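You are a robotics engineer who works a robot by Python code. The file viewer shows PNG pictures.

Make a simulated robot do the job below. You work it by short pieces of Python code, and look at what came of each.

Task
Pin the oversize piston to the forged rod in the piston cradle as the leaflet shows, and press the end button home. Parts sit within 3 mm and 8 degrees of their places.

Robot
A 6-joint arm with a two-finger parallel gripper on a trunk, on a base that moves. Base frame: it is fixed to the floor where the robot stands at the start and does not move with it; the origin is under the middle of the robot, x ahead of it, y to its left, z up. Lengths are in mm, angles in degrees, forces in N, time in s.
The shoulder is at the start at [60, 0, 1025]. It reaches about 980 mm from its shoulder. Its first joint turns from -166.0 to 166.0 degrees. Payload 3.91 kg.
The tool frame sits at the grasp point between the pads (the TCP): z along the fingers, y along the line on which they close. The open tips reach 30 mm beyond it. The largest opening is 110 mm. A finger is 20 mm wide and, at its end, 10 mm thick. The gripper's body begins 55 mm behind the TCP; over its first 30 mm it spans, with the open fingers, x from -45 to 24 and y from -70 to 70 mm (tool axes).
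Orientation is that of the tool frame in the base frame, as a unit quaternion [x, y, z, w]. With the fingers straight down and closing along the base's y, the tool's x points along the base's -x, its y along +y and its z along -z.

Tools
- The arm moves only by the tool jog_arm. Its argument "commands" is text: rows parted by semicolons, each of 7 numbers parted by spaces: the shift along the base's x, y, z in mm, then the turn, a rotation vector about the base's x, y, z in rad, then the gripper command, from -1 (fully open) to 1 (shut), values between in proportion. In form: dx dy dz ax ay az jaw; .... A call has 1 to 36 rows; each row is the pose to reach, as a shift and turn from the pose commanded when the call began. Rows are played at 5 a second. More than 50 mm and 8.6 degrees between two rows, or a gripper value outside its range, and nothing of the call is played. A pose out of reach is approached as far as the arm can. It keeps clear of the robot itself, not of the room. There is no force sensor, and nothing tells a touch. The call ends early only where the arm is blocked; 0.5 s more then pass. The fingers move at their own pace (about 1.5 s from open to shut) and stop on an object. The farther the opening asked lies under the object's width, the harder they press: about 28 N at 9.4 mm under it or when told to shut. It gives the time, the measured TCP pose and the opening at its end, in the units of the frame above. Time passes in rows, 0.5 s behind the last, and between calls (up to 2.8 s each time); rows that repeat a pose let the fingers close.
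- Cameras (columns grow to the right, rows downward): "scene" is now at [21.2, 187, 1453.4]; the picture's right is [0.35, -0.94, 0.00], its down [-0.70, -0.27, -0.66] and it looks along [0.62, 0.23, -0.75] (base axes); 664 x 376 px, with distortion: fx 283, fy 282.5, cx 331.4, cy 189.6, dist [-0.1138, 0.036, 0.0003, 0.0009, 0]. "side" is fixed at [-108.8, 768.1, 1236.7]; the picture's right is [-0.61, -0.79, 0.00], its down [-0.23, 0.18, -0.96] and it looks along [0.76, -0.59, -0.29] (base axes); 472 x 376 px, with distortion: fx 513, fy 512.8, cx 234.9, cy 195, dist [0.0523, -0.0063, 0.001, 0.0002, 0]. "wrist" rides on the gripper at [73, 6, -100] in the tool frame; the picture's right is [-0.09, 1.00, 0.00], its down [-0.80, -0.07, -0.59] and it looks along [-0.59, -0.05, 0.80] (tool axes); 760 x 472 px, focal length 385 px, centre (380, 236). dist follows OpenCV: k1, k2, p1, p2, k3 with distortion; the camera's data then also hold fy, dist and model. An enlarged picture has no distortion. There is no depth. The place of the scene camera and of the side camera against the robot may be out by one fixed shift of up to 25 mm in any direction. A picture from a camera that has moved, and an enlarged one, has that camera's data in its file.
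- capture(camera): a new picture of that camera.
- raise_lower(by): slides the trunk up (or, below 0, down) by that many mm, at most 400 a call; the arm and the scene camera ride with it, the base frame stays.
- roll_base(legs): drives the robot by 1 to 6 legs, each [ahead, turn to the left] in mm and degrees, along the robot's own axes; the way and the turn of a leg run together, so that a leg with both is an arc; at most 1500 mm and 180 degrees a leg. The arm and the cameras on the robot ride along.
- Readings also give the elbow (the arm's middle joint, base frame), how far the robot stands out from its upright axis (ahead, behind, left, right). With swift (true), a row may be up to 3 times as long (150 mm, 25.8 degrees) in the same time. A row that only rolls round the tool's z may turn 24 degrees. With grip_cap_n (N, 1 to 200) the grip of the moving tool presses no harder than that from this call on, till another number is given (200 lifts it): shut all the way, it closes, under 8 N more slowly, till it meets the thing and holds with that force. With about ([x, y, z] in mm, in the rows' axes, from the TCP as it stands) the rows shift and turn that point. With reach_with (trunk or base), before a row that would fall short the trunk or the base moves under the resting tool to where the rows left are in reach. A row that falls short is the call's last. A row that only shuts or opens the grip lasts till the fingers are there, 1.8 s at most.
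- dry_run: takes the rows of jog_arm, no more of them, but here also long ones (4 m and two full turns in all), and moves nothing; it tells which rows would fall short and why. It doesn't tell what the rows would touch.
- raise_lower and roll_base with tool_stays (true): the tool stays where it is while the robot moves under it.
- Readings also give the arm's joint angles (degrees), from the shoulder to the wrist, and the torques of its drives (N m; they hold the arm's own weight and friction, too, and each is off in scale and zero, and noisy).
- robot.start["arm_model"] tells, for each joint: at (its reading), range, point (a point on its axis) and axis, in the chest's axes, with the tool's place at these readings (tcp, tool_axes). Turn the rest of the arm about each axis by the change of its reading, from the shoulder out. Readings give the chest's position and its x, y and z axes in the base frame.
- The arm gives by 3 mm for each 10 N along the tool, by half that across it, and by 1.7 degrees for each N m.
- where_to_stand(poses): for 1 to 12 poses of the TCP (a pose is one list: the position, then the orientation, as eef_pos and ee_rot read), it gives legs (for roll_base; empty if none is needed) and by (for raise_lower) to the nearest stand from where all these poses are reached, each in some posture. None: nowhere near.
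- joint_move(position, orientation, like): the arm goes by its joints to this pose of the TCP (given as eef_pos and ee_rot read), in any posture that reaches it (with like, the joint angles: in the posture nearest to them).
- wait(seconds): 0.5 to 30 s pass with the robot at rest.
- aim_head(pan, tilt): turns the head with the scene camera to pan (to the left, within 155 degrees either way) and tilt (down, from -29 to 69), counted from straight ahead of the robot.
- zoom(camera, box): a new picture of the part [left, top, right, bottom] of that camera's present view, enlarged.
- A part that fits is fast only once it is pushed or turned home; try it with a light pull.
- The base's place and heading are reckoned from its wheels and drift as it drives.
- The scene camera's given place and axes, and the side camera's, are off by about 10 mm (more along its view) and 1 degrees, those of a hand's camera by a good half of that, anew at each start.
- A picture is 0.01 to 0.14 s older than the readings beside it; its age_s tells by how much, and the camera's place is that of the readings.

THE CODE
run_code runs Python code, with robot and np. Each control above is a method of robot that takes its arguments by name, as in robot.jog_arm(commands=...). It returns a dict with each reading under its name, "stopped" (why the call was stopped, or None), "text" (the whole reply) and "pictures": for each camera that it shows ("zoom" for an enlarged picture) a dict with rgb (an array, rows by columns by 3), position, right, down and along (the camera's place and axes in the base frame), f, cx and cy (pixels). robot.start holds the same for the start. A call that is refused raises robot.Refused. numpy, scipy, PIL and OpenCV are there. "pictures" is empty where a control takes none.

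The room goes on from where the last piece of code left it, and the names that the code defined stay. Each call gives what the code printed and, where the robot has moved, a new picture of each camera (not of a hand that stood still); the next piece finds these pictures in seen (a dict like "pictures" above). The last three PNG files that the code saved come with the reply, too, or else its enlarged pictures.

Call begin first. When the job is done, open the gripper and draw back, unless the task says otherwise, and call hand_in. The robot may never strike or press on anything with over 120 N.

Request:
begin()

```text
The code runs in /workdir/runs/start0.
clock: 0.0
eef_pos: [263.6, 290.8, 1198.2]
ee_rot: [0.0, 1.0, -0.001, 0.0]
grip_width: 109.8
joint angles: [-54.8, -7.9, 0.0, 107.4, 0.0, 80.4, 54.8]
joint torques: [-0.09, -6.96, 1.06, -10.8, 0.0, 0.02, -0.04]
elbow: [48.3, -15.6, 1426.9]
trunk travel left (down, up): [-450.0, 160.0]
robot x, y, heading: [0.7, 1.2, 0.0]
stands out: [318.0, 260.0, 359.0, 263.0]
chest position: [0.7, -0.7, 1024.3]
chest axes: [[1.0, 0.0, 0.0], [0.0, 1.0, 0.0], [0.0, 0.0, 1.0]]
head pan, tilt: [20.7, 48.8]
at 0 s; pictures: scene, wrist, side
```

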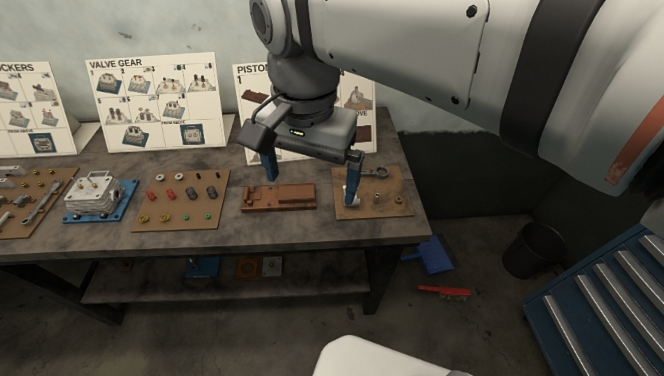

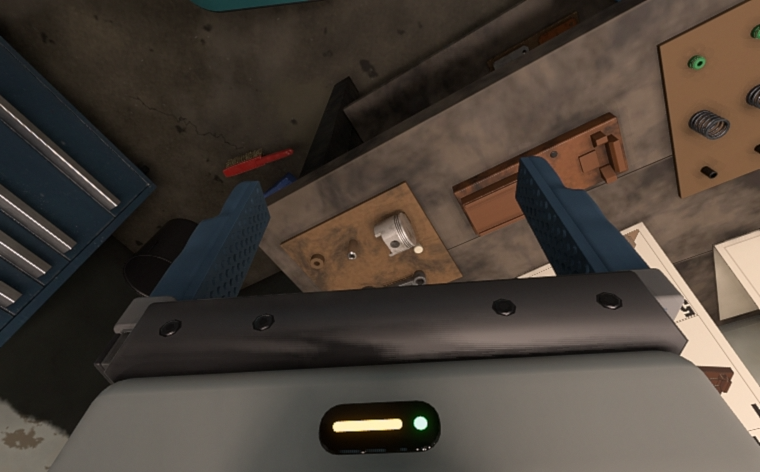

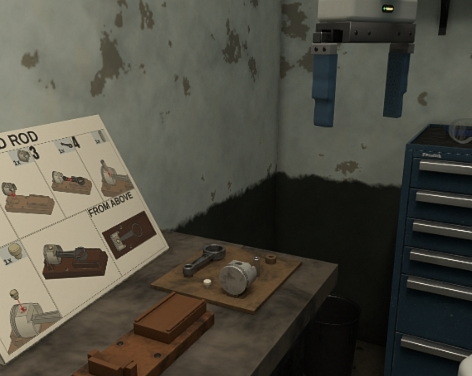

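```python
from PIL import Image
import json
def save(p,name,scale=1):
    im=Image.fromarray(p['rgb'])
    if scale!=1: im=im.resize((int(im.width*scale),int(im.height*scale)),Image.LANCZOS)
    im.save(name)
print({k:v for k,v in robot.start.items() if k not in('pictures','text')})
for k,p in robot.start['pictures'].items(): print(k,{a:b for a,b in p.items() if a!='rgb'})
z=robot.zoom(camera='side',box=[0,110,180,376]); save(z['pictures']['zoom'],'a.png')
z=robot.zoom(camera='side',box=[140,225,320,330]); save(z['pictures']['zoom'],'b.png')
z=robot.zoom(camera='scene',box=[225,55,425,230]); save(z['pictures']['zoom'],'c.png')
```

```text
{'stopped': None, 'clock': 0.0, 'eef_pos': [263.6, 290.8, 1198.2], 'ee_rot': [0.0, 1.0, -0.001, 0.0], 'grip_width': 109.8, 'joint angles': [-54.8, -7.9, 0.0, 107.4, 0.0, 80.4, 54.8], 'joint torques': [-0.09, -6.96, 1.06, -10.8, 0.0, 0.02, -0.04], 'elbow': [48.3, -15.6, 1426.9], 'trunk travel left (down, up)': [-450.0, 160.0], 'robot x, y, heading': [0.7, 1.2, 0.0], 'stands out': [318.0, 260.0, 359.0, 263.0], 'chest position': [0.7, -0.7, 1024.3], 'chest axes': [[1.0, 0.0, 0.0], [0.0, 1.0, 0.0], [0.0, 0.0, 1.0]], 'head pan, tilt': [20.7, 48.8], 'arm_model': {'at': [-54.83, -7.87, 0.0, 107.42, 0.0, 80.45, 54.83], 'range': [[-164.0, 164.0], [-84.0, 118.0], [0.0, 0.0], [2.0, 147.0], [-164.0, 164.0], [-115.0, 115.0], [-172.0, 172.0]], 'point': [[60.0, 0.0, -159.8], [60.0, 0.0, 0.2], [50.5, -13.5, 119.0], [50.0, -14.3, 401.6], [120.9, 86.3, 419.2], [263.8, 289.2, 377.5], [263.8, 289.2, 307.5]], 'axis': [[0.0, 0.0, -1.0], [-0.8175, 0.576, 0.0], [0.0, 0.0, 0.0], [-0.8175, 0.576, 0.0], [0.568, 0.8062, -0.1659], [-0.8175, 0.5759, 0.0], [0.0, 0.0, -1.0]], 'slides': [False, False, False, False, False, False, False], 'tcp': [263.8, 289.2, 172.5], 'tool_axes':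 [[-1.0, -0.0001, 0.0], [-0.0001, 1.0, 0.0], [0.0, 0.0, -1.0]]}}
scene {'position': array([  21.2,  187. , 1453.4]), 'right': array([ 0.3536, -0.9354,  0.    ]), 'down': array([-0.704 , -0.2662, -0.6584]), 'along': array([ 0.6159,  0.2328, -0.7526]), 'f': 283.0, 'cx': 331.4, 'cy': 189.6, 'fy': 282.5, 'dist': array([-0.1138,  0.036 ,  0.0003,  0.0009,  0.    ]), 'model': 'radial', 'age_s': 0.034}
wrist {'position': array([ 191.3,  295.4, 1298.1]), 'right': array([8.90e-02, 9.96e-01, 6.00e-04]), 'down': array([ 0.8003, -0.0718,  0.5953]), 'along': array([ 0.593 , -0.0526, -0.8035]), 'f': 385.1, 'cx': 380.0, 'cy': 236.0, 'age_s': 0.039}
side {'position': array([-108.8,  768.1, 1236.7]), 'right': array([-0.612 , -0.7908,  0.    ]), 'down': array([-0.2319,  0.1795, -0.956 ]), 'along': array([ 0.756 , -0.5851, -0.2933]), 'f': 513.0, 'cx': 234.9, 'cy': 195.0, 'fy': 512.8, 'dist': array([ 0.0523, -0.0063,  0.001 ,  0.0002,  0.    ]), 'model': 'radial', 'age_s': 0.05}
at 0 s; pictures: a.png, b.png, c.png
```

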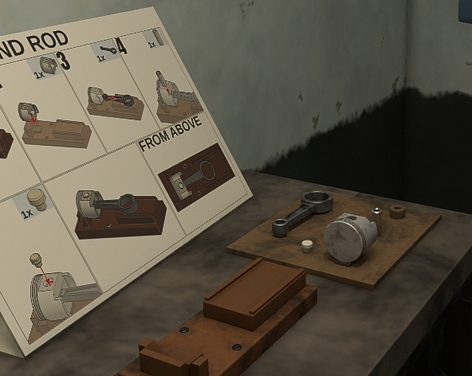

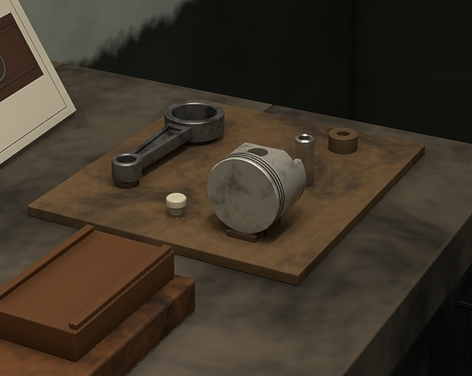

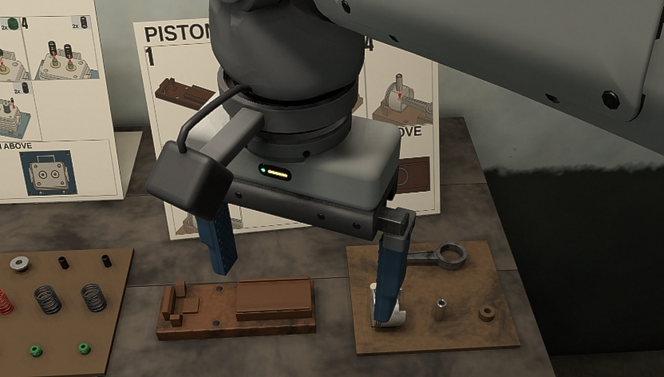

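```python
import cv2
from scipy.spatial.transform import Rotation as R
np.set_printoptions(precision=2,suppress=True)
def ray(p,u,v):
    f=p['f']; fy=p.get('fy',f)
    if p.get('dist') is not None and np.any(p['dist']):
        K=np.array([[f,0,p['cx']],[0,fy,p['cy']],[0,0,1.]])
        x,y=cv2.undistortPoints(np.array([[[u,v]]],float),K,np.array(p['dist']))[0,0]
    else: x,y=(u-p['cx'])/f,(v-p['cy'])/fy
    d=x*np.array(p['right'])+y*np.array(p['down'])+np.array(p['along'])
    return np.array(p['position'],float),d/np.linalg.norm(d)
def onz(p,u,v,z):
    o,d=ray(p,u,v); return o+d*(z-o[2])/d[2]
def tri(*obs):
    A=np.zeros((3,3));b=np.zeros(3);rs=[]
    for p,u,v in obs:
        o,d=ray(p,u,v);M=np.eye(3)-np.outer(d,d);A+=M;b+=M@o;rs.append((o,M))
    X=np.linalg.solve(A,b)
    return X,np.array([np.linalg.norm(M@(X-o)) for o,M in rs])
def proj(p,X):
    X=np.atleast_2d(X)-np.array(p['position'])
    x=X@p['right'];y=X@p['down'];z=X@p['along']
    x=x/z;y=y/z
    if p.get('dist') is not None and np.any(p['dist']):
        k1,k2,p1,p2,k3=p['dist'];r2=x*x+y*y;s=1+k1*r2+k2*r2**2+k3*r2**3
        x,y=x*s+2*p1*x*y+p2*(r2+2*x*x),y*s+p1*(r2+2*y*y)+2*p2*x*y
    return np.c_[p['cx']+p['f']*x,p['cy']+p.get('fy',p['f'])*y]
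P=robot.start['pictures']
print('pin top',tri((P['scene'],377,196),(P['wrist'],352,256),(P['side'],256.5,260)))
print('bush',tri((P['scene'],398.5,199.5),(P['wrist'],316,261),(P['side'],271,258)))
print('tray corner',tri((P['scene'],334.5,220),(P['wrist'],405,182),(P['side'],253,314)))
print('tray corner2',tri((P['scene'],414,215),(P['wrist'],280,244),(P['side'],302,262)))
print({a:b for a,b in z['pictures']['zoom'].items() if a!='rgb'})
```

```text
pin top (array([524.75, 234.51, 870.75]), array([10.75, 14.15,  7.48]))
bush (array([549.05, 177.08, 850.23]), array([10.39, 13.41,  6.95]))
tray corner (array([432.92, 318.87, 836.2 ]), array([14.03, 15.88,  7.15]))
tray corner2 (array([519.85, 126.35, 839.16]), array([10.03, 13.43,  7.78]))
{'position': array([  21.2,  187. , 1453.4]), 'right': array([ 0.35, -0.94,  0.  ]), 'down': array([-0.7 , -0.27, -0.66]), 'along': array([ 0.62,  0.23, -0.75]), 'f': 586.4, 'cx': 346.4, 'cy': 291.3, 'age_s': 0.034}
at 0 s; pictures: none, as the robot has not moved
```

```python
S={'pos':np.array(robot.start['eef_pos'],float),'rot':R.from_quat([0,1,0,0]),'jaw':-1.0,'last':robot.start}
def down(yaw): return R.from_euler('z',yaw,degrees=True)*R.from_quat([0,1,0,0])
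def rep(r):
    S['last']=r
    m=R.from_quat(r['ee_rot'])
    print('t',r['clock'],'pos',r['eef_pos'],'cmd',S['pos'],'rot err',np.degrees((m*S['rot'].inv()).as_rotvec()),'w',r['grip_width'],'stopped',r['stopped'])
def rows_to(wps,step=40,astep=7):
    # wps: list of (pos,rot,jaw,[step])
    p0,r0=S['pos'],S['rot'];p,r=p0,r0;rows=[]
    for w in wps:
        q,rq,j=w[:3]; st=w[3] if len(w)>3 else step
        q=np.array(q,float)
        rv=(rq*r.inv()).as_rotvec()
        n=max(1,int(np.ceil(np.linalg.norm(q-p)/st-1e-9)),int(np.ceil(np.degrees(np.linalg.norm(rv))/astep)))
        for i in range(1,n+1):
            pi=p+(q-p)*i/n; ri=R.from_rotvec(rv*i/n)*r
            rows.append((pi,ri,j))
        p,r=q,rq
    return rows
def fmt(rows):
    return '; '.join(' '.join('%.5f'%v for v in [*(p-S['pos']),*(r*S['rot'].inv()).as_rotvec(),j]) for p,r,j in rows)
def play(rows,quiet=False,**kw):
    while rows:
        ch,rows=rows[:36],rows[36:]
        r=robot.jog_arm(commands=fmt(ch),**kw)
        S['pos'],S['rot'],S['jaw']=ch[-1]
        S['last']=r
        if r['stopped']:
            print(r['text']); 
            S['pos']=np.array(r['eef_pos'],float);S['rot']=R.from_quat(r['ee_rot'])
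            break
    if not quiet: rep(r)
    return r
def go(pos=None,rot=None,jaw=None,step=40,hold=0,astep=7,quiet=False,**kw):
    pos=S['pos'] if pos is None else np.array(pos,float); rot=S['rot'] if rot is None else rot; jaw=S['jaw'] if jaw is None else jaw
    rows=rows_to([(pos,rot,jaw)],step,astep)
    rows+= [rows[-1]]*hold
    return play(rows,quiet=quiet,**kw)
def dry(pos,rot):
    print(robot.dry_run(commands=fmt([(np.array(pos,float),rot,S['jaw'])]))['text'])
def zoom(cam,box,name=None):
    p=robot.zoom(camera=cam,box=[int(b) for b in box])['pictures']['zoom']
    if name: save(p,name)
    return p
def cap(cam,name=None):
    p=robot.capture(camera=cam)['pictures'][cam]
    if name: save(p,name)
    return p
r=go([380,60,1150],down(24))
print(r['text'])
zl=zoom('scene',[225,55,385,170],'a.png')
```

```text
t 1.9 pos [379.4, 59.7, 1149.7] cmd [ 380.   60. 1150.] rot err [ 0.2   0.16 -0.21] w 109.8 stopped None
clock: 1.9
eef_pos: [379.4, 59.7, 1149.7]
ee_rot: [-0.206, 0.978, 0.002, -0.001]
grip_width: 109.8
joint angles: [-10.3, -11.1, 0.0, 117.8, 0.3, 73.4, -13.6]
joint torques: [0.41, -6.27, 1.05, -10.96, -0.07, 0.07, -0.04]
elbow: [22.6, -5.8, 1422.6]
joints allow a turn about the tool's z of: [180.0, -150.0]
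trunk travel left (down, up): [-450.0, 160.0]
robot x, y, heading: [0.7, 1.2, 0.0]
stands out: [427.0, 260.0, 269.0, 263.0]
chest position: [0.7, -0.6, 1024.3]
chest axes: [[1.0, 0.0, 0.0], [0.0, 1.0, -0.0002], [0.0, 0.0002, 1.0]]
head pan, tilt: [20.7, 48.8]
at 2 s; pictures: scene, wrist, side, a.png
```

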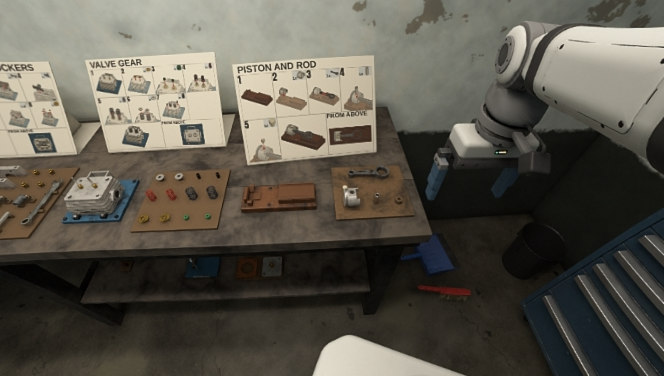

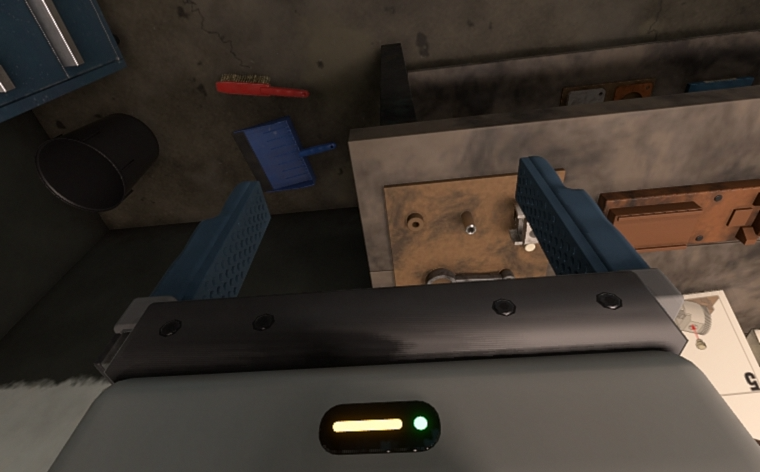

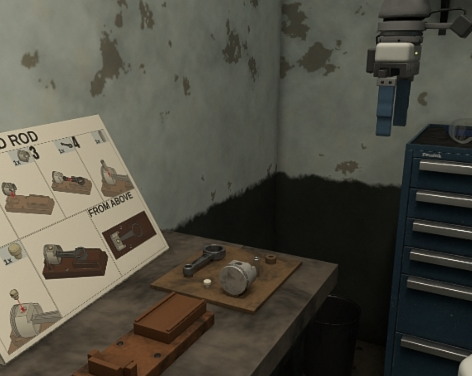

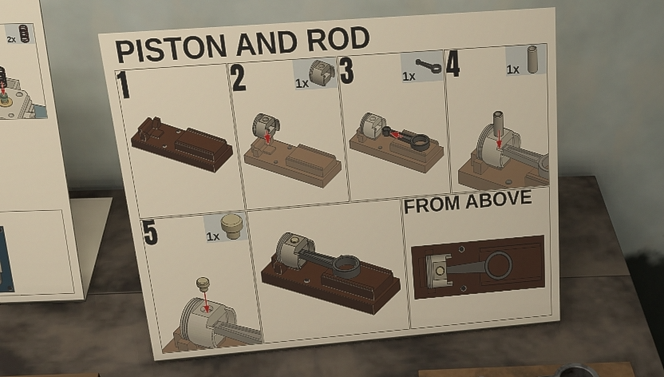

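```python
zoom('scene',[268,66,342,108],'a.png')
zoom('scene',[318,62,378,114],'b.png')
zoom('scene',[275,108,378,162],'c.png')
```

```text
at 2 s; pictures: a.png, b.png, c.png
```

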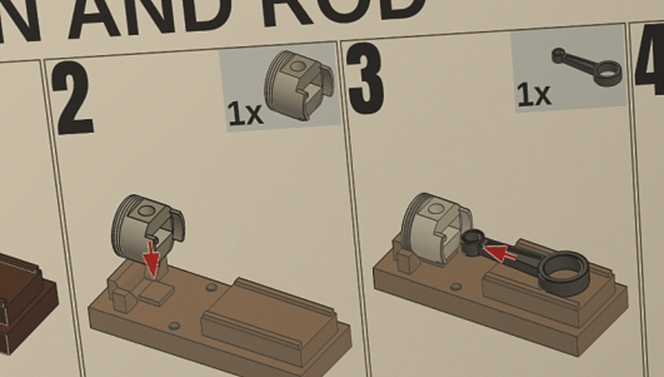

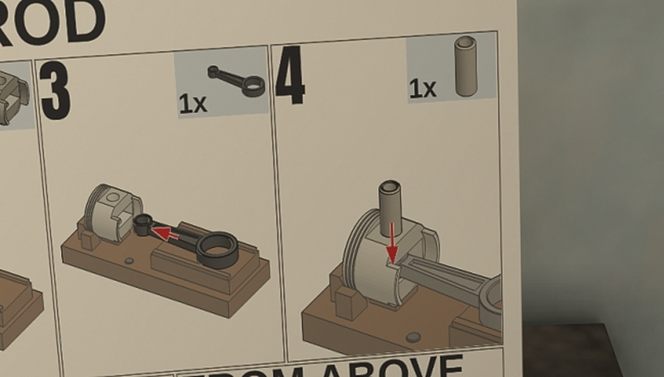

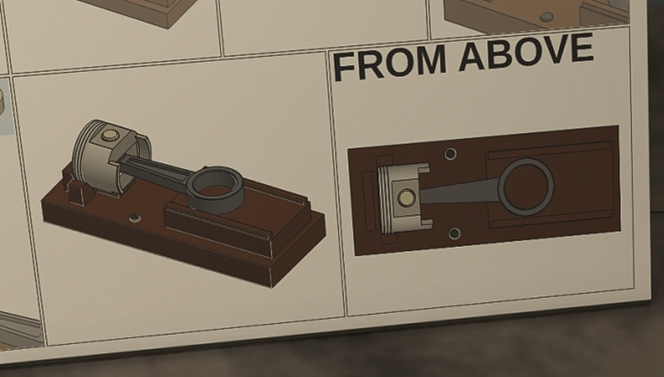

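```python
zoom('scene',[232,110,300,166],'a.png')
zoom('scene',[234,172,324,222],'b.png')
zoom('scene',[325,160,425,222],'c.png')
```

```text
at 2 s; pictures: a.png, b.png, c.png
```

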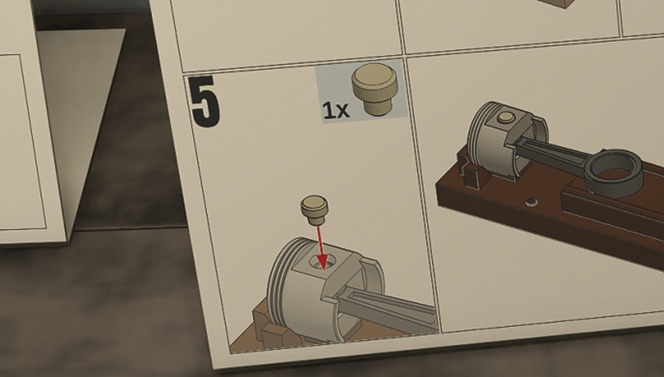

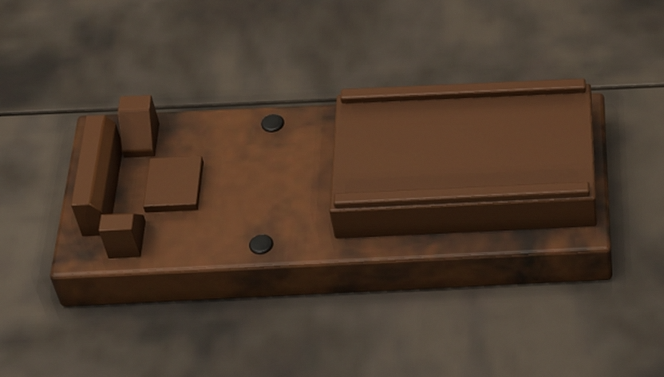

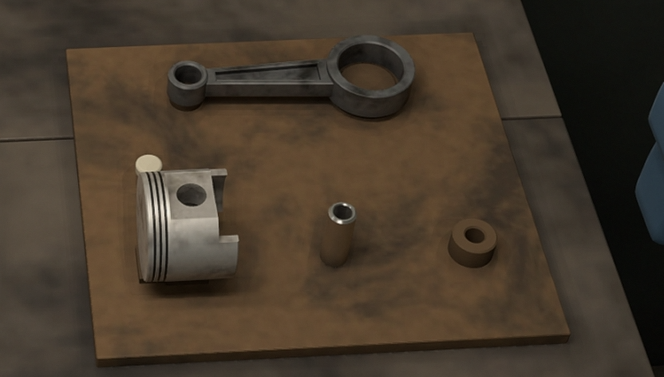

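```python
import time
sc=seen['scene']
for n,(u,v,zz) in dict(cr_fl=(241,210.5,850),cr_fr=(316,207,850),cr_bl=(244.5,187,850),cr_br=(315,184,850),leaf_bl=(247,165,835),leaf_br=(377,152,835),piston=(351,194,880),rod=(370,172,860),edge1=(431,235,830),edge2=(100,251,830)).items():
    print(n,onz(sc,u,v,zz))
print('leaf top right',tri((sc,375.5,55),(P['side'],98,115)))
print('leaf bot right',tri((sc,377,152),(P['side'],170,247)))
```

```text
cr_fl [358.73 574.93 850.  ]
cr_fr [441.94 390.43 850.  ]
cr_bl [435.43 612.04 850.  ]
cr_br [518.23 425.55 850.  ]
leaf_bl [529.57 666.42 835.  ]
leaf_br [735.02 295.97 835.  ]
piston [494.17 310.24 880.  ]
rod [611.71 288.48 860.  ]
edge1 [475.83  81.98 830.  ]
edge2 [117.3  870.91 830.  ]
leaf top right (array([ 859.79,  361.69, 1094.21]), array([4.72, 4.72]))
leaf bot right (array([721.36, 292.55, 841.35]), array([4.5, 4.5]))
at 2 s; pictures: none, as the robot has not moved
```

```python
import pickle
w0=P['wrist']
Rt0=R.from_quat([0,1,0,0]).as_matrix()
# nominal camera in the tool frame
CAMP=np.array([73,6,-100.]);CAMR=np.array([[-0.089,0.996,0],[-0.8005,-0.0718,-0.595],[-0.593,-0.053,0.8035]]).T
def toolrot(yaw,tilt=0,roll=0):
    return R.from_euler('z',yaw,degrees=True)*R.from_euler('y',tilt,degrees=True)*R.from_euler('x',roll,degrees=True)*R.from_quat([0,1,0,0])
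def viewpose(T,yaw,tilt=0,dist=280,px=(390,140),roll=0):
    rot=toolrot(yaw,tilt,roll);M=rot.as_matrix()
    d=np.array([(px[0]-380)/385.1,(px[1]-236)/385.1,1]);d/=np.linalg.norm(d)
    cam=np.array(T)-dist*(M@CAMR@d)
    return cam-M@CAMP,rot
VIEWS=[]
def shot(tag=''):
    r=robot.capture(camera='wrist');p=r['pictures']['wrist'];p=dict(p);p['tag']=tag;p['eef']=S['last']['eef_pos'];p['q']=S['last']['ee_rot'];p['cmd']=(S['pos'].copy(),S['rot'].as_quat())
    VIEWS.append(p);return p
TRAY=np.array([530,255,845.]);CR=np.array([440,500,860.])
for T in (TRAY,CR):
  for yaw,tilt in((24,0),(114,0),(-66,0),(24,20)):
    print(yaw,tilt,viewpose(T,yaw,tilt)[0])
pos,rot=viewpose(TRAY,24,15,300)
dry(pos,rot)
go(pos,rot,hold=2);shot('tray24')
```

```text
24 0 [ 499.91  237.78 1003.52]
114 0 [ 547.22  224.91 1003.52]
-66 0 [ 512.78  285.09 1003.52]
24 20 [ 551.34  260.68 1005.75]
24 0 [ 409.91  482.78 1018.52]
114 0 [ 457.22  469.91 1018.52]
-66 0 [ 422.78  530.09 1018.52]
24 20 [ 461.34  505.68 1020.75]
every row is in reach
t 4.2 pos [536.7, 251.7, 1026.1] cmd [ 535.99  254.04 1026.86] rot err [ 0.2  -0.39 -0.14] w 109.8 stopped None
at 4 s; pictures: scene, wrist, side
```

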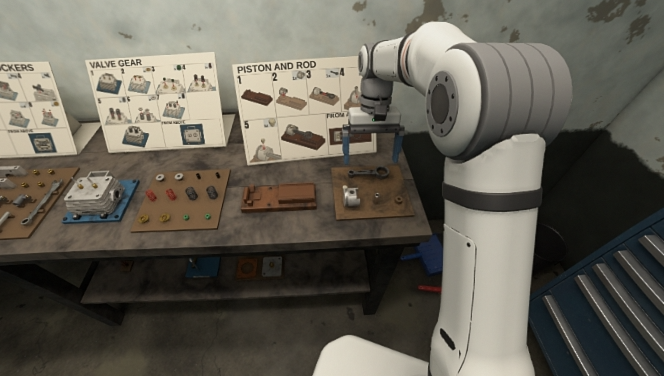

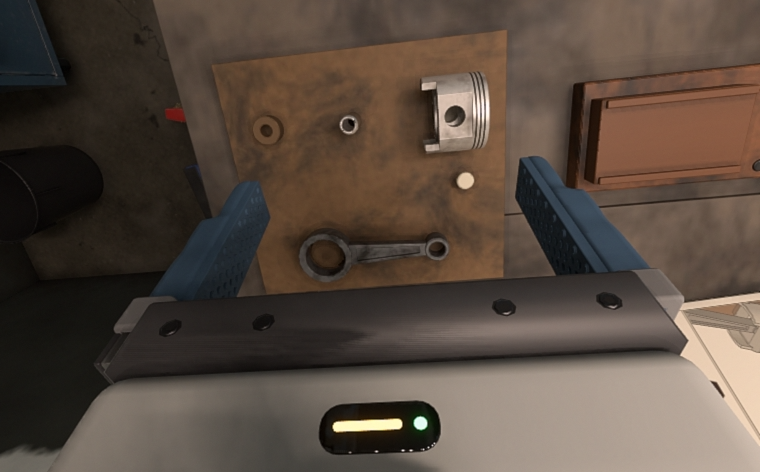

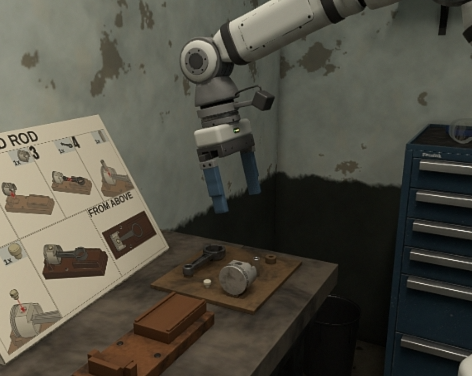

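```python
def shotz(tag,boxes=((200,20,580,256),)):
    p=shot(tag); p['z']=[zoom('wrist',b) for b in boxes]; return p
VIEWS.clear()
BX=((30,20,410,256),(350,20,730,256),(200,40,580,276))
t0=time.time()
p=shotz('tray24',BX); print(time.time()-t0, {a:b for a,b in p['z'][0].items() if a!='rgb'})
zoom('wrist',[400,60,527,200],'a.png')
for yaw,tilt in((70,0),(114,5),(24,-10),(-20,10),(-66,0)):
    pos,rot=viewpose(TRAY,yaw,tilt,290)
    pos[2]=max(pos[2],1005)
    r=go(pos,rot,hold=3)
    if r['stopped']: break
    p=shotz('tray%d_%d'%(yaw,tilt),BX)
    if yaw==114: save(p['z'][2],'b.png')
save(p['z'][2],'c.png')
```

```text
4.382161855697632 {'position': array([ 492.4,  239.2, 1141.3]), 'right': array([-0.33,  0.94, -0.03]), 'down': array([0.87, 0.31, 0.37]), 'along': array([ 0.36,  0.1 , -0.93]), 'f': 770.2, 'cx': 700.0, 'cy': 432.0, 'age_s': 0.049}
t 6.3 pos [520.9, 215.5, 1012.3] cmd [ 520.09  217.82 1012.75] rot err [ 0.16 -0.03 -0.11] w 109.8 stopped None
t 8.5 pos [542.4, 233.2, 1014.9] cmd [ 542.69  234.86 1015.45] rot err [-0.08  0.14  0.17] w 109.8 stopped None
t 11.7 pos [470.7, 223.5, 1003.0] cmd [ 470.29  224.69 1005.  ] rot err [-0.19 -0.25 -0.03] w 109.8 stopped None
t 13.8 pos [520.5, 252.8, 1015.2] cmd [ 520.74  254.75 1016.85] rot err [-0.05 -0.2  -0.  ] w 109.8 stopped None
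t 15.9 pos [511.7, 286.6, 1011.8] cmd [ 511.3   288.63 1012.75] rot err [-0.12 -0.19 -0.01] w 109.8 stopped None
at 16 s; pictures: scene, wrist, side, a.png, b.png, c.png
```

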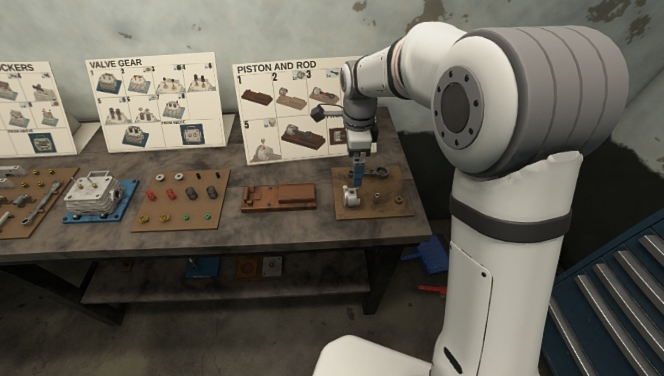

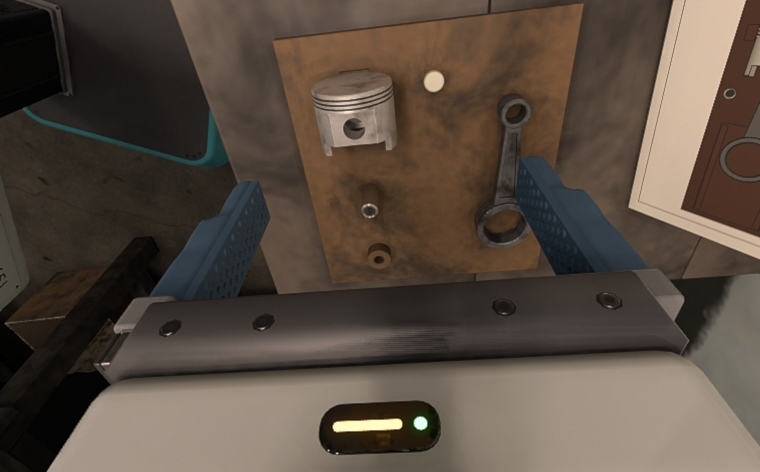

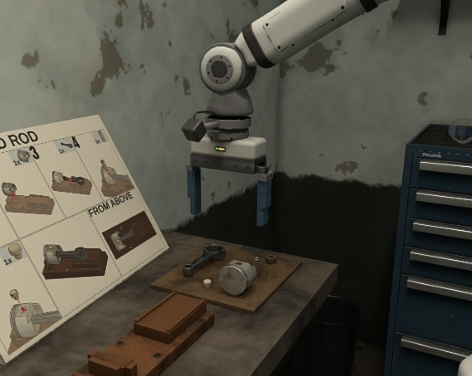

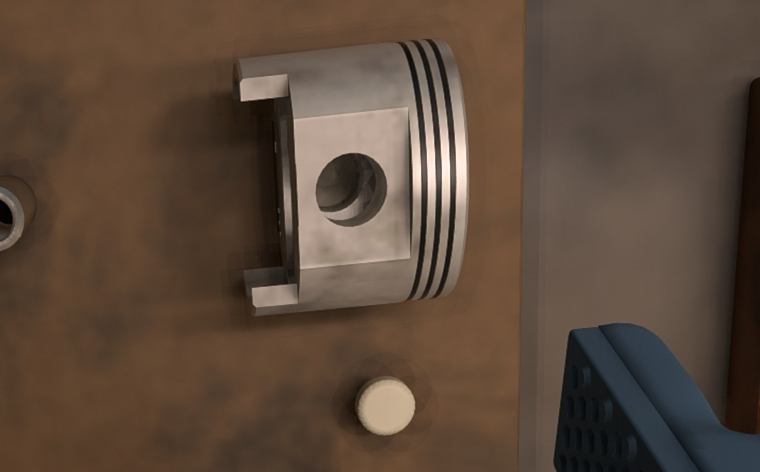

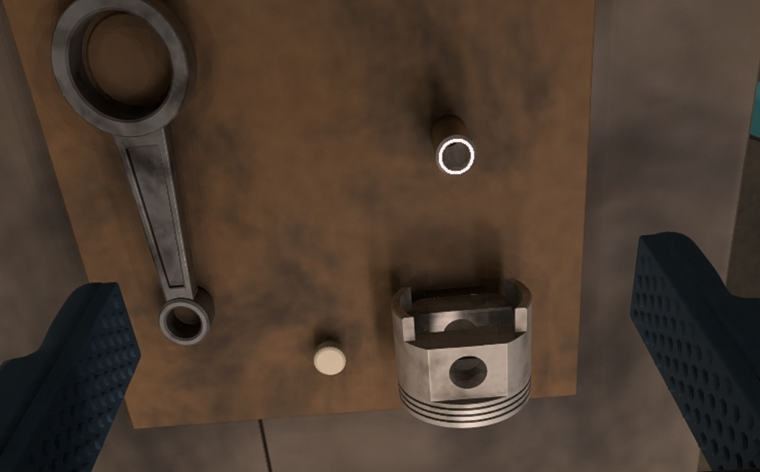

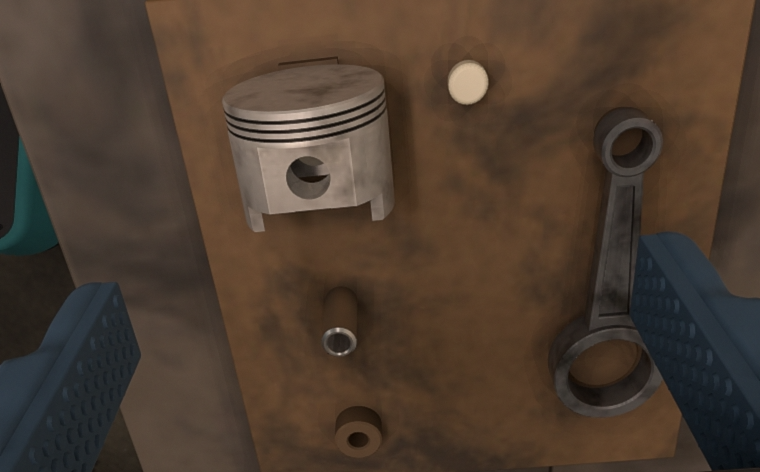

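```python
NEST=np.array([410,555,865.])
for T,yaw,tilt in((CR,-66,0),(NEST,-20,10),(CR,24,15),(NEST,24,-10),(NEST,70,5),(CR,114,5)):
    pos,rot=viewpose(T,yaw,tilt,280)
    pos[2]=max(pos[2],1010)
    r=go(pos,rot,hold=3)
    if r['stopped']: break
    p=shotz('cr%d_%d'%(yaw,tilt),BX)
    if (yaw,tilt)==(24,15): save(p,'a.png')
    if (yaw,tilt)==(24,-10): save(p['z'][2],'b.png')
save(p['z'][2],'c.png')
pickle.dump(VIEWS,open('views.pkl','wb'))
```

```text
t 18.1 pos [423.4, 528.8, 1017.5] cmd [ 422.78  530.09 1018.52] rot err [ 0.03 -0.16  0.08] w 109.8 stopped None
t 20.3 pos [402.8, 551.8, 1027.2] cmd [ 402.76  553.92 1027.1 ] rot err [0.01 0.13 0.  ] w 109.8 stopped None
t 22.4 pos [449.0, 499.6, 1022.2] cmd [ 448.47  499.95 1022.04] rot err [-0.12  0.01 -0.12] w 109.8 stopped None
t 23.9 pos [354.7, 526.2, 1014.3] cmd [ 355.25  526.8  1015.12] rot err [ 0.2   0.19 -0.23] w 109.8 stopped None
t 26.1 pos [407.0, 532.6, 1025.3] cmd [ 406.26  534.5  1025.92] rot err [0.08 0.1  0.27] w 109.8 stopped None
t 28.1 pos [451.7, 481.2, 1019.7] cmd [ 451.54  482.65 1020.92] rot err [ 0.24  0.19 -0.3 ] w 109.8 stopped None
at 28 s; pictures: scene, wrist, side, a.png, b.png, c.png
```

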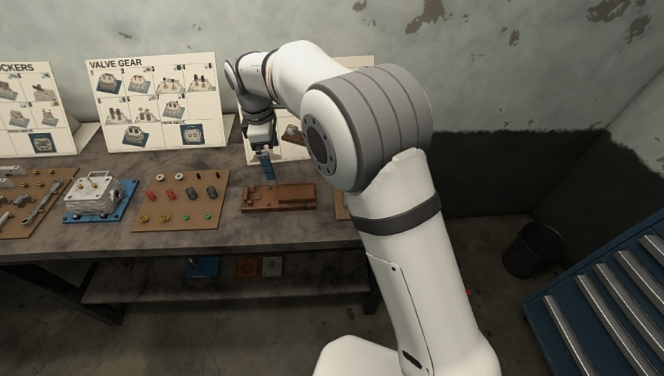

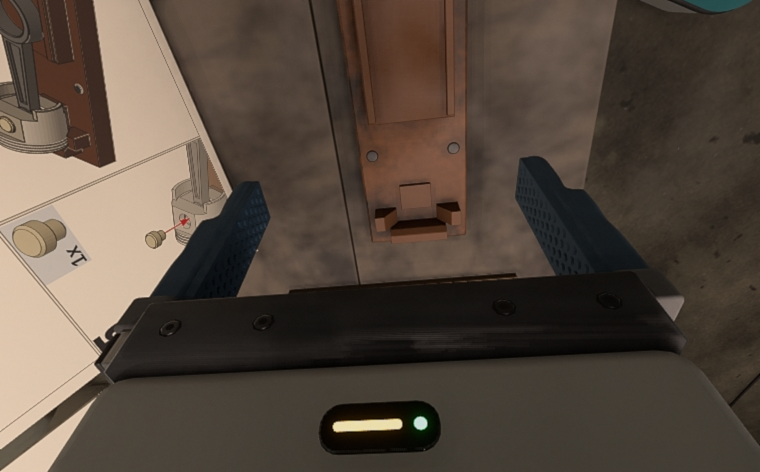

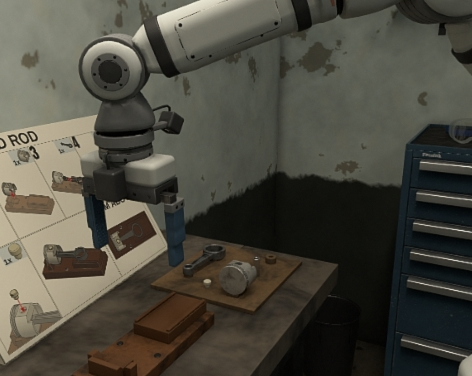

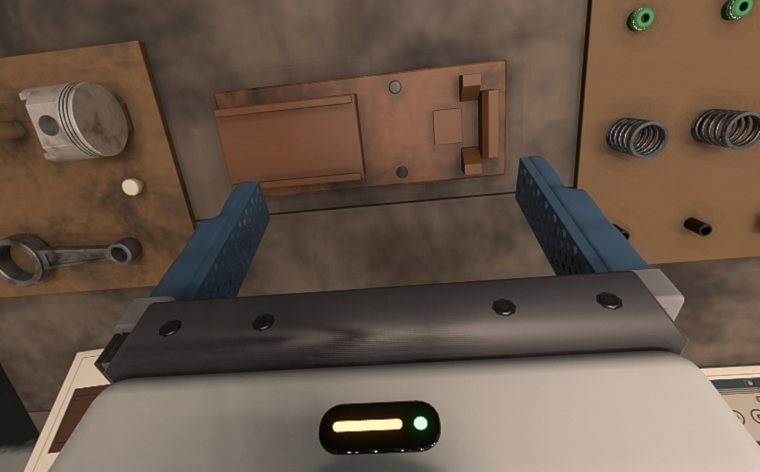

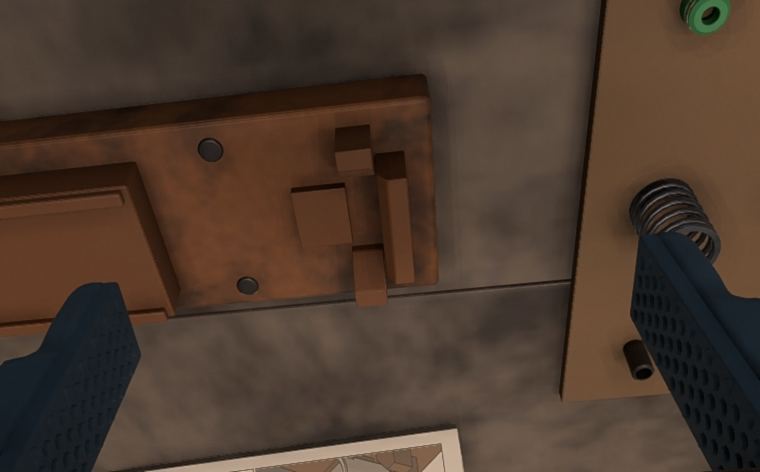

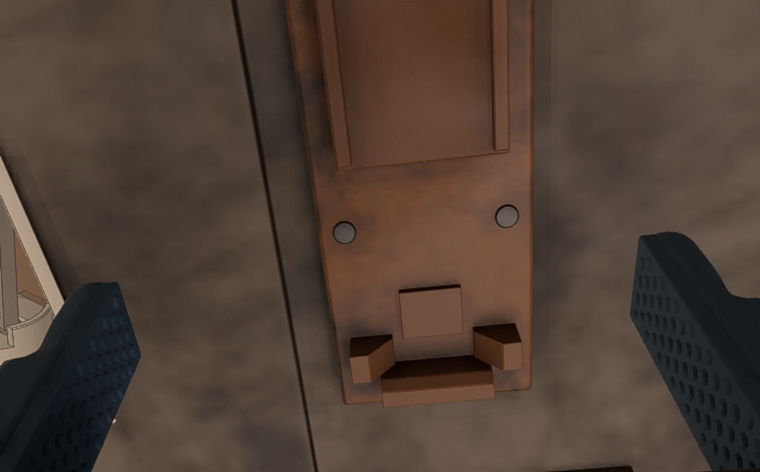

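```python
print([v['tag'] for v in VIEWS])
def sheet(ps,name,cols=2):
    h,w=ps[0].shape[:2];rows=(len(ps)+cols-1)//cols
    im=np.zeros((h*rows,w*cols,3),np.uint8)
    for i,a in enumerate(ps): im[(i//cols)*h:(i//cols)*h+a.shape[0],(i%cols)*w:(i%cols)*w+a.shape[1]]=a
    Image.fromarray(im).save(name)
sheet([v['z'][2]['rgb'] for v in VIEWS[:4]],'a.png')
sheet([v['z'][2]['rgb'] for v in VIEWS[4:8]],'b.png')
sheet([v['z'][2]['rgb'] for v in VIEWS[8:12]],'c.png')
print(repr(VIEWS[0]['right'].tolist()),VIEWS[0]['z'][0]['right'].tolist())
```

```text
['tray24', 'tray70_0', 'tray114_5', 'tray24_-10', 'tray-20_10', 'tray-66_0', 'cr-66_0', 'cr-20_10', 'cr24_15', 'cr24_-10', 'cr70_5', 'cr114_5']
[-0.3274, 0.9445, -0.0253] [-0.3274, 0.9445, -0.0253]
at 28 s; pictures: a.png, b.png, c.png
```

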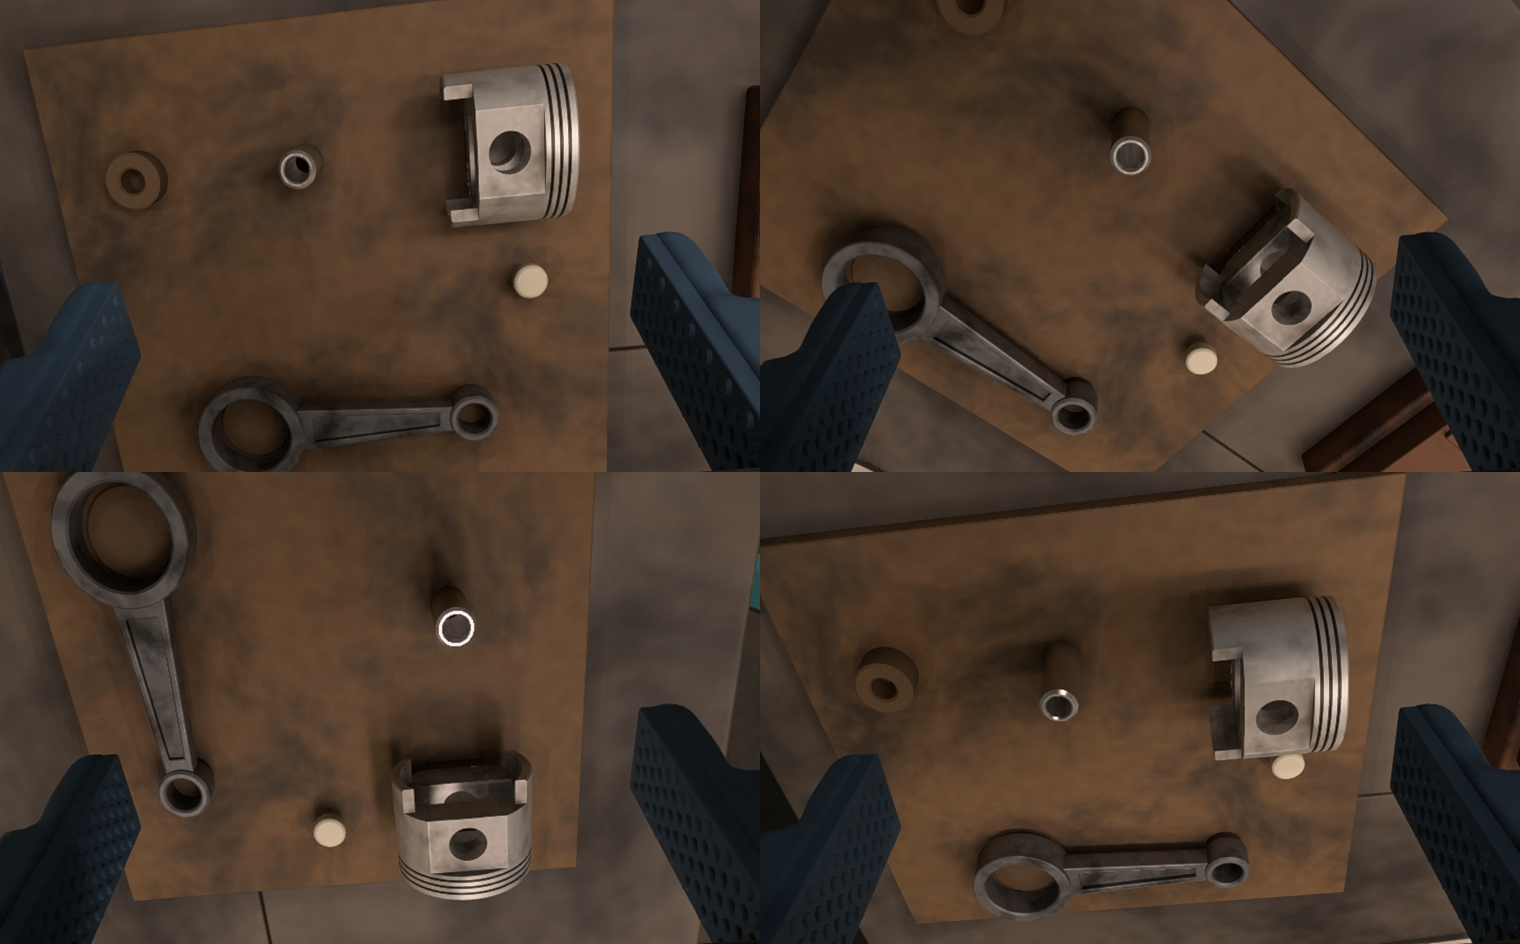

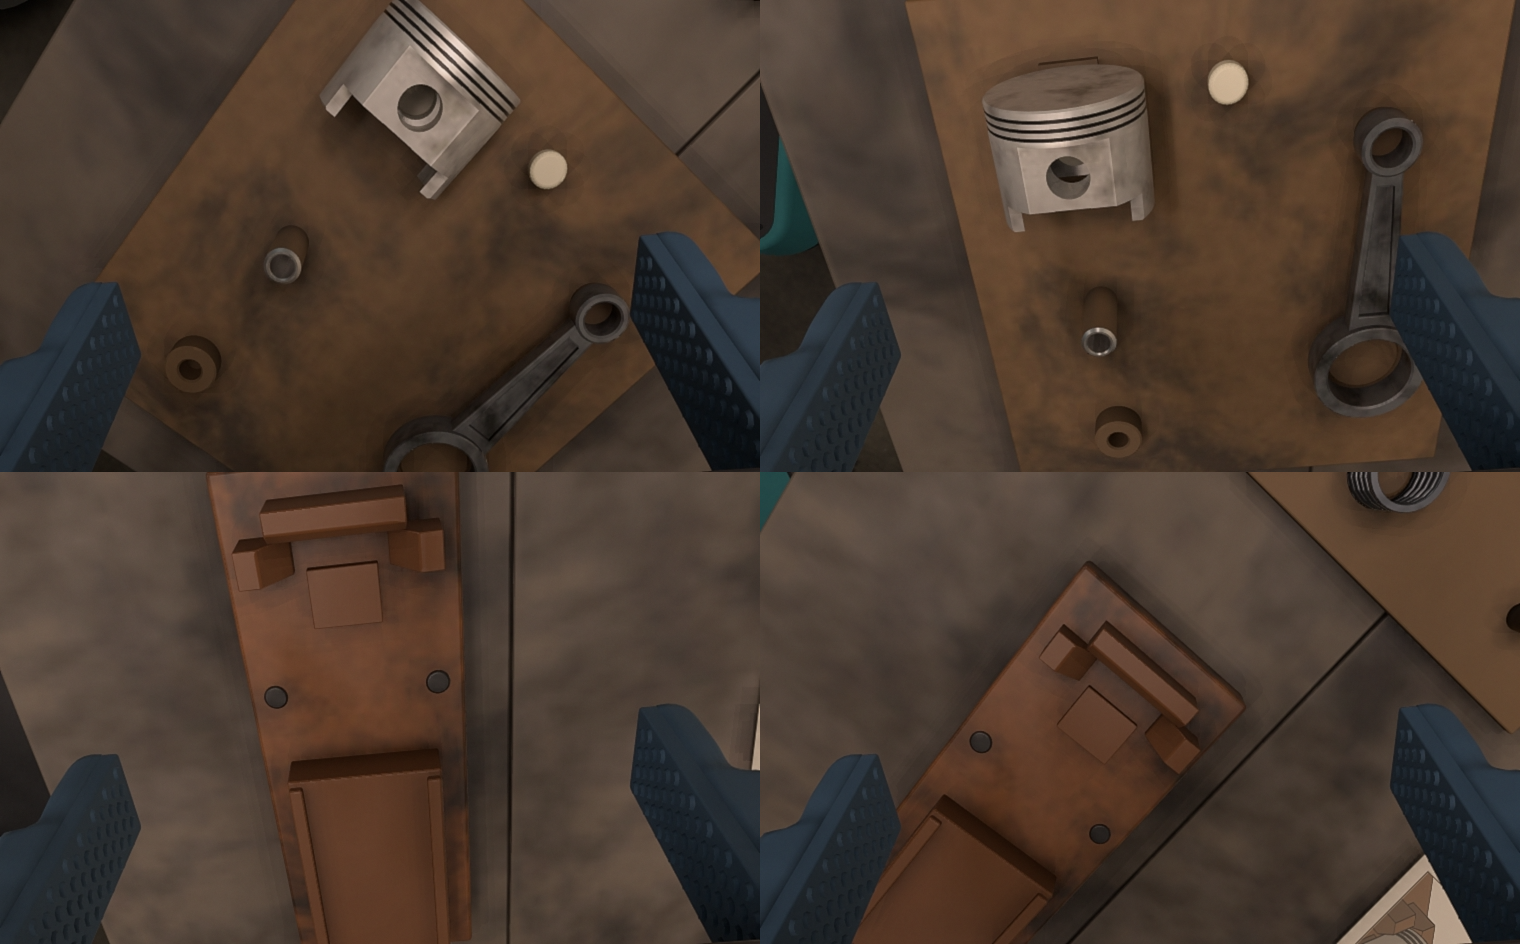

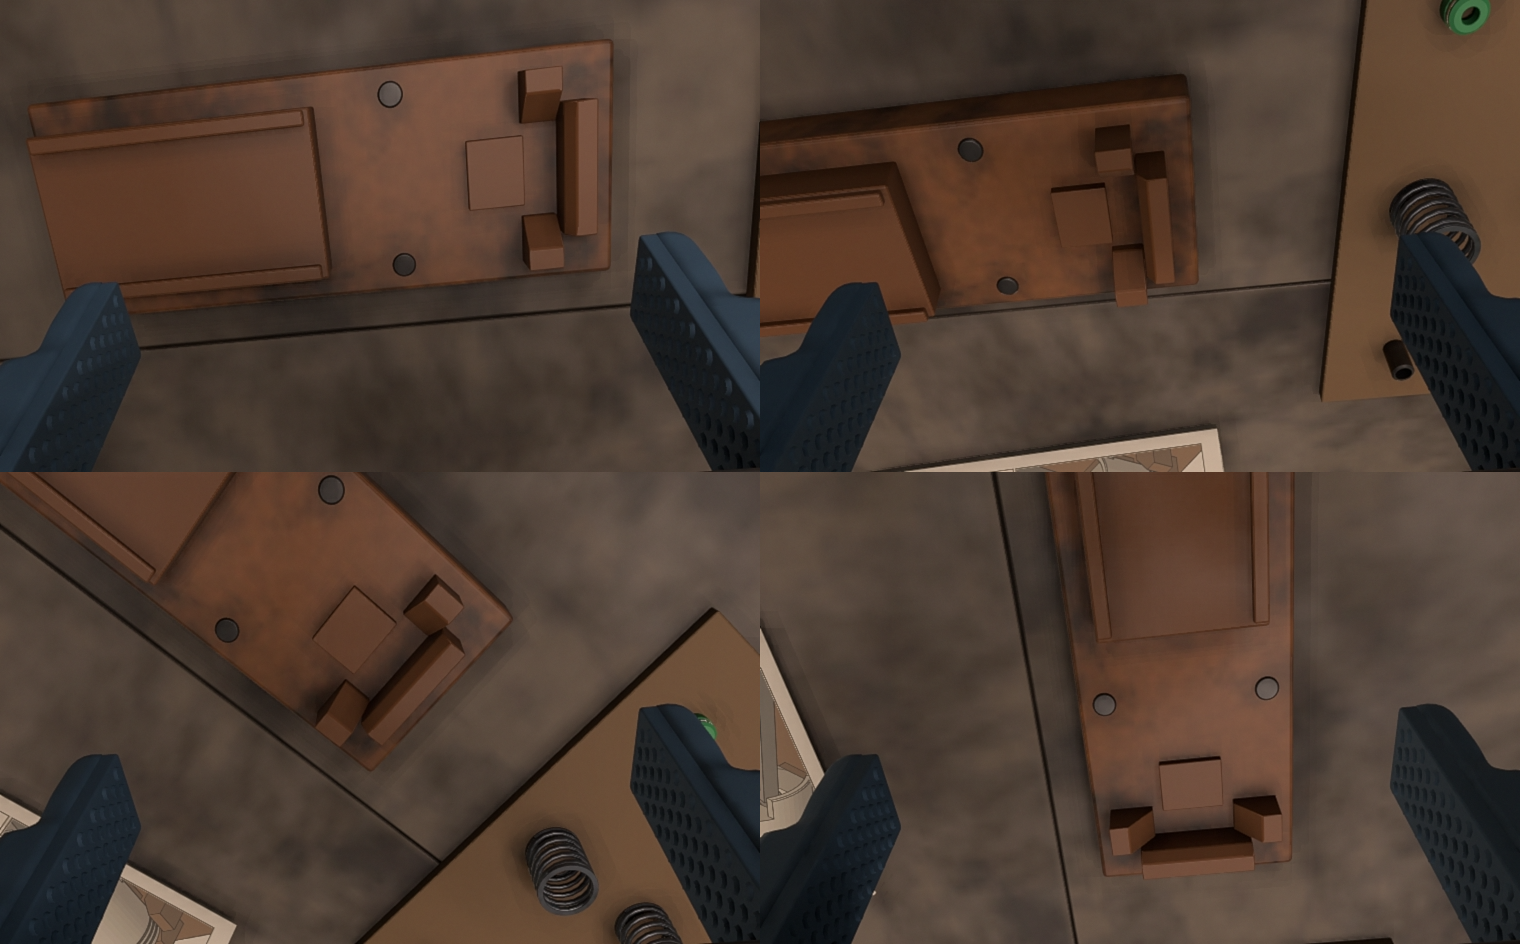

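```python
from scipy.optimize import least_squares
OB={
'pin':{0:(297.5,170),1:(1131,157),2:(456,628),3:(1059,705),4:(283,266),5:(1099.5,342)},
'hole':{0:(510,152),1:(1291,307),2:(468,844),3:(1277,717),4:(419.5,108),5:(1068,178)},
'btn':{0:(531,282),1:(1202,361),2:(330,833),3:(1289,767),4:(548.5,170),5:(1228,83)},
'small':{0:(475,417),1:(1074,415),2:(184,795),3:(1227,873),4:(602,316),5:(1391,147)},
'ring':{0:(133,181),3:(884,687),4:(190,368),5:(1117,439)},
'big':{0:(249,429),2:(120,536),3:(1023,886)},
'sF':{6:(276,697),7:(981,742),8:(390,94),9:(971,150),10:(331,490),11:(1267,688)},
'sB':{6:(438,681),7:(1100,834),8:(404,264),9:(1007,286),10:(227,630),11:(1104,705)},
'pLF':{6:(307,571),8:(523,137),9:(1105,188),11:(1222,805),7:(1090,688),10:(396,622)},
'pLB':{6:(378,565),8:(524,205),9:(1112,243),11:(1163,810),7:(1137,725),10:(354,672)},
'pRF':{6:(314,628),8:(466,142),9:(1051,192),11:(1221,760),7:(1058,725),10:(355,588)},
'pRB':{6:(382,622),8:(470,209),9:(1061,247),11:(1159,763),7:(1106,763),10:(313,637)},
}
OB={k:{i:(u%760,v%472) for i,(u,v) in d.items()} for k,d in OB.items()}
def fix(p,he,dp=None):
    M=np.c_[p['right'],p['down'],p['along']]
    u_,_,vt=np.linalg.svd(M);M=u_@vt
    pos=np.array(p['position'])+M@he[:3]; M2=M@R.from_rotvec(np.radians(he[3:6])).as_matrix()
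    if dp is not None:
        pos=pos+dp[:3]; M2=R.from_rotvec(np.radians(dp[3:])).as_matrix()@M2
    q=dict(p);q.update(position=pos,right=M2[:,0],down=M2[:,1],along=M2[:,2]);return q
names=list(OB)
X0=np.array([tri(*[(VIEWS[i]['z'][2],*uv) for i,uv in OB[n].items()])[0] for n in names])
def res(x,pp=True):
    he=x[:6];X=x[6:6+3*len(names)].reshape(-1,3);dp=x[6+3*len(names):].reshape(-1,6)
    cs=[fix(v['z'][2],he,dp[i]) for i,v in enumerate(VIEWS[:12])]
    out=[]
    for k,n in enumerate(names):
        for i,uv in OB[n].items(): out+=list((proj(cs[i],X[k])[0]-uv)/0.7)
    return np.r_[out,(dp/np.array([.4,.4,.4,.1,.1,.1])).ravel(),he/np.array([6,6,6,.7,.7,.7])]
sol=least_squares(res,np.r_[np.zeros(6),X0.ravel(),np.zeros(72)])
HE=sol.x[:6];print('he',HE,'sd',np.sqrt(np.diag(np.linalg.inv(sol.jac.T@sol.jac)))[:9])
X=sol.x[6:6+3*len(names)].reshape(-1,3);PT=dict(zip(names,X))
for n,a,b in zip(names,X,X0):print(n,a,b)
DP=sol.x[6+3*len(names):].reshape(-1,6);print(DP)
print('rms px',np.sqrt(np.mean((sol.fun[:-78]*.7)**2)))
```

```text
he [ -2.05   1.33 -19.02  -0.01  -0.68   0.23] sd [0.89 1.15 2.46 0.16 0.23 0.31 0.38 0.41 1.38]
pin [522.94 215.95 890.02] [523.28 221.35 894.3 ]
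hole [494.21 278.57 907.35] [496.41 278.19 910.68]
btn [536.   310.53 870.68] [534.12 307.83 877.62]
small [593.56 309.99 875.58] [586.6  307.9  882.08]
ring [549.24 157.53 868.89] [550.83 168.14 871.97]
big [631.34 226.73 873.87] [620.5  231.88 878.96]
sF [401.94 485.12 870.89] [404.12 490.93 875.79]
sB [455.91 509.63 871.12] [453.42 514.01 876.33]
pLF [400.23 532.79 874.08] [402.02 534.75 879.21]
pLB [421.23 542.23 874.31] [421.19 543.64 879.48]
pRF [407.89 515.41 873.86] [409.25 518.85 878.83]
pRB [429.18 524.71 873.38] [428.73 527.63 878.49]
[[-0.19  0.17  0.32  0.03 -0.04  0.07]
 [ 0.28 -0.45  0.02 -0.08 -0.11 -0.02]
 [ 0.27  0.2  -0.6   0.03 -0.04 -0.12]
 [ 0.02  0.37  0.26 -0.01  0.04  0.07]
 [-0.1  -0.03  0.19 -0.01 -0.01 -0.03]
 [-0.27 -0.27 -0.18  0.02  0.07 -0.05]
 [ 0.21  0.11  0.1   0.   -0.07  0.04]
 [ 0.26 -0.04  0.05  0.   -0.09 -0.02]
 [ 0.04  0.32  0.    0.1  -0.02  0.02]
 [-0.16 -0.34 -0.3  -0.11  0.11 -0.01]
 [-0.04 -0.08  0.2  -0.    0.01 -0.05]
 [-0.31  0.04 -0.05  0.01  0.08  0.04]]
rms px 0.6638348476828672
at 28 s; pictures: none, as the robot has not moved
```

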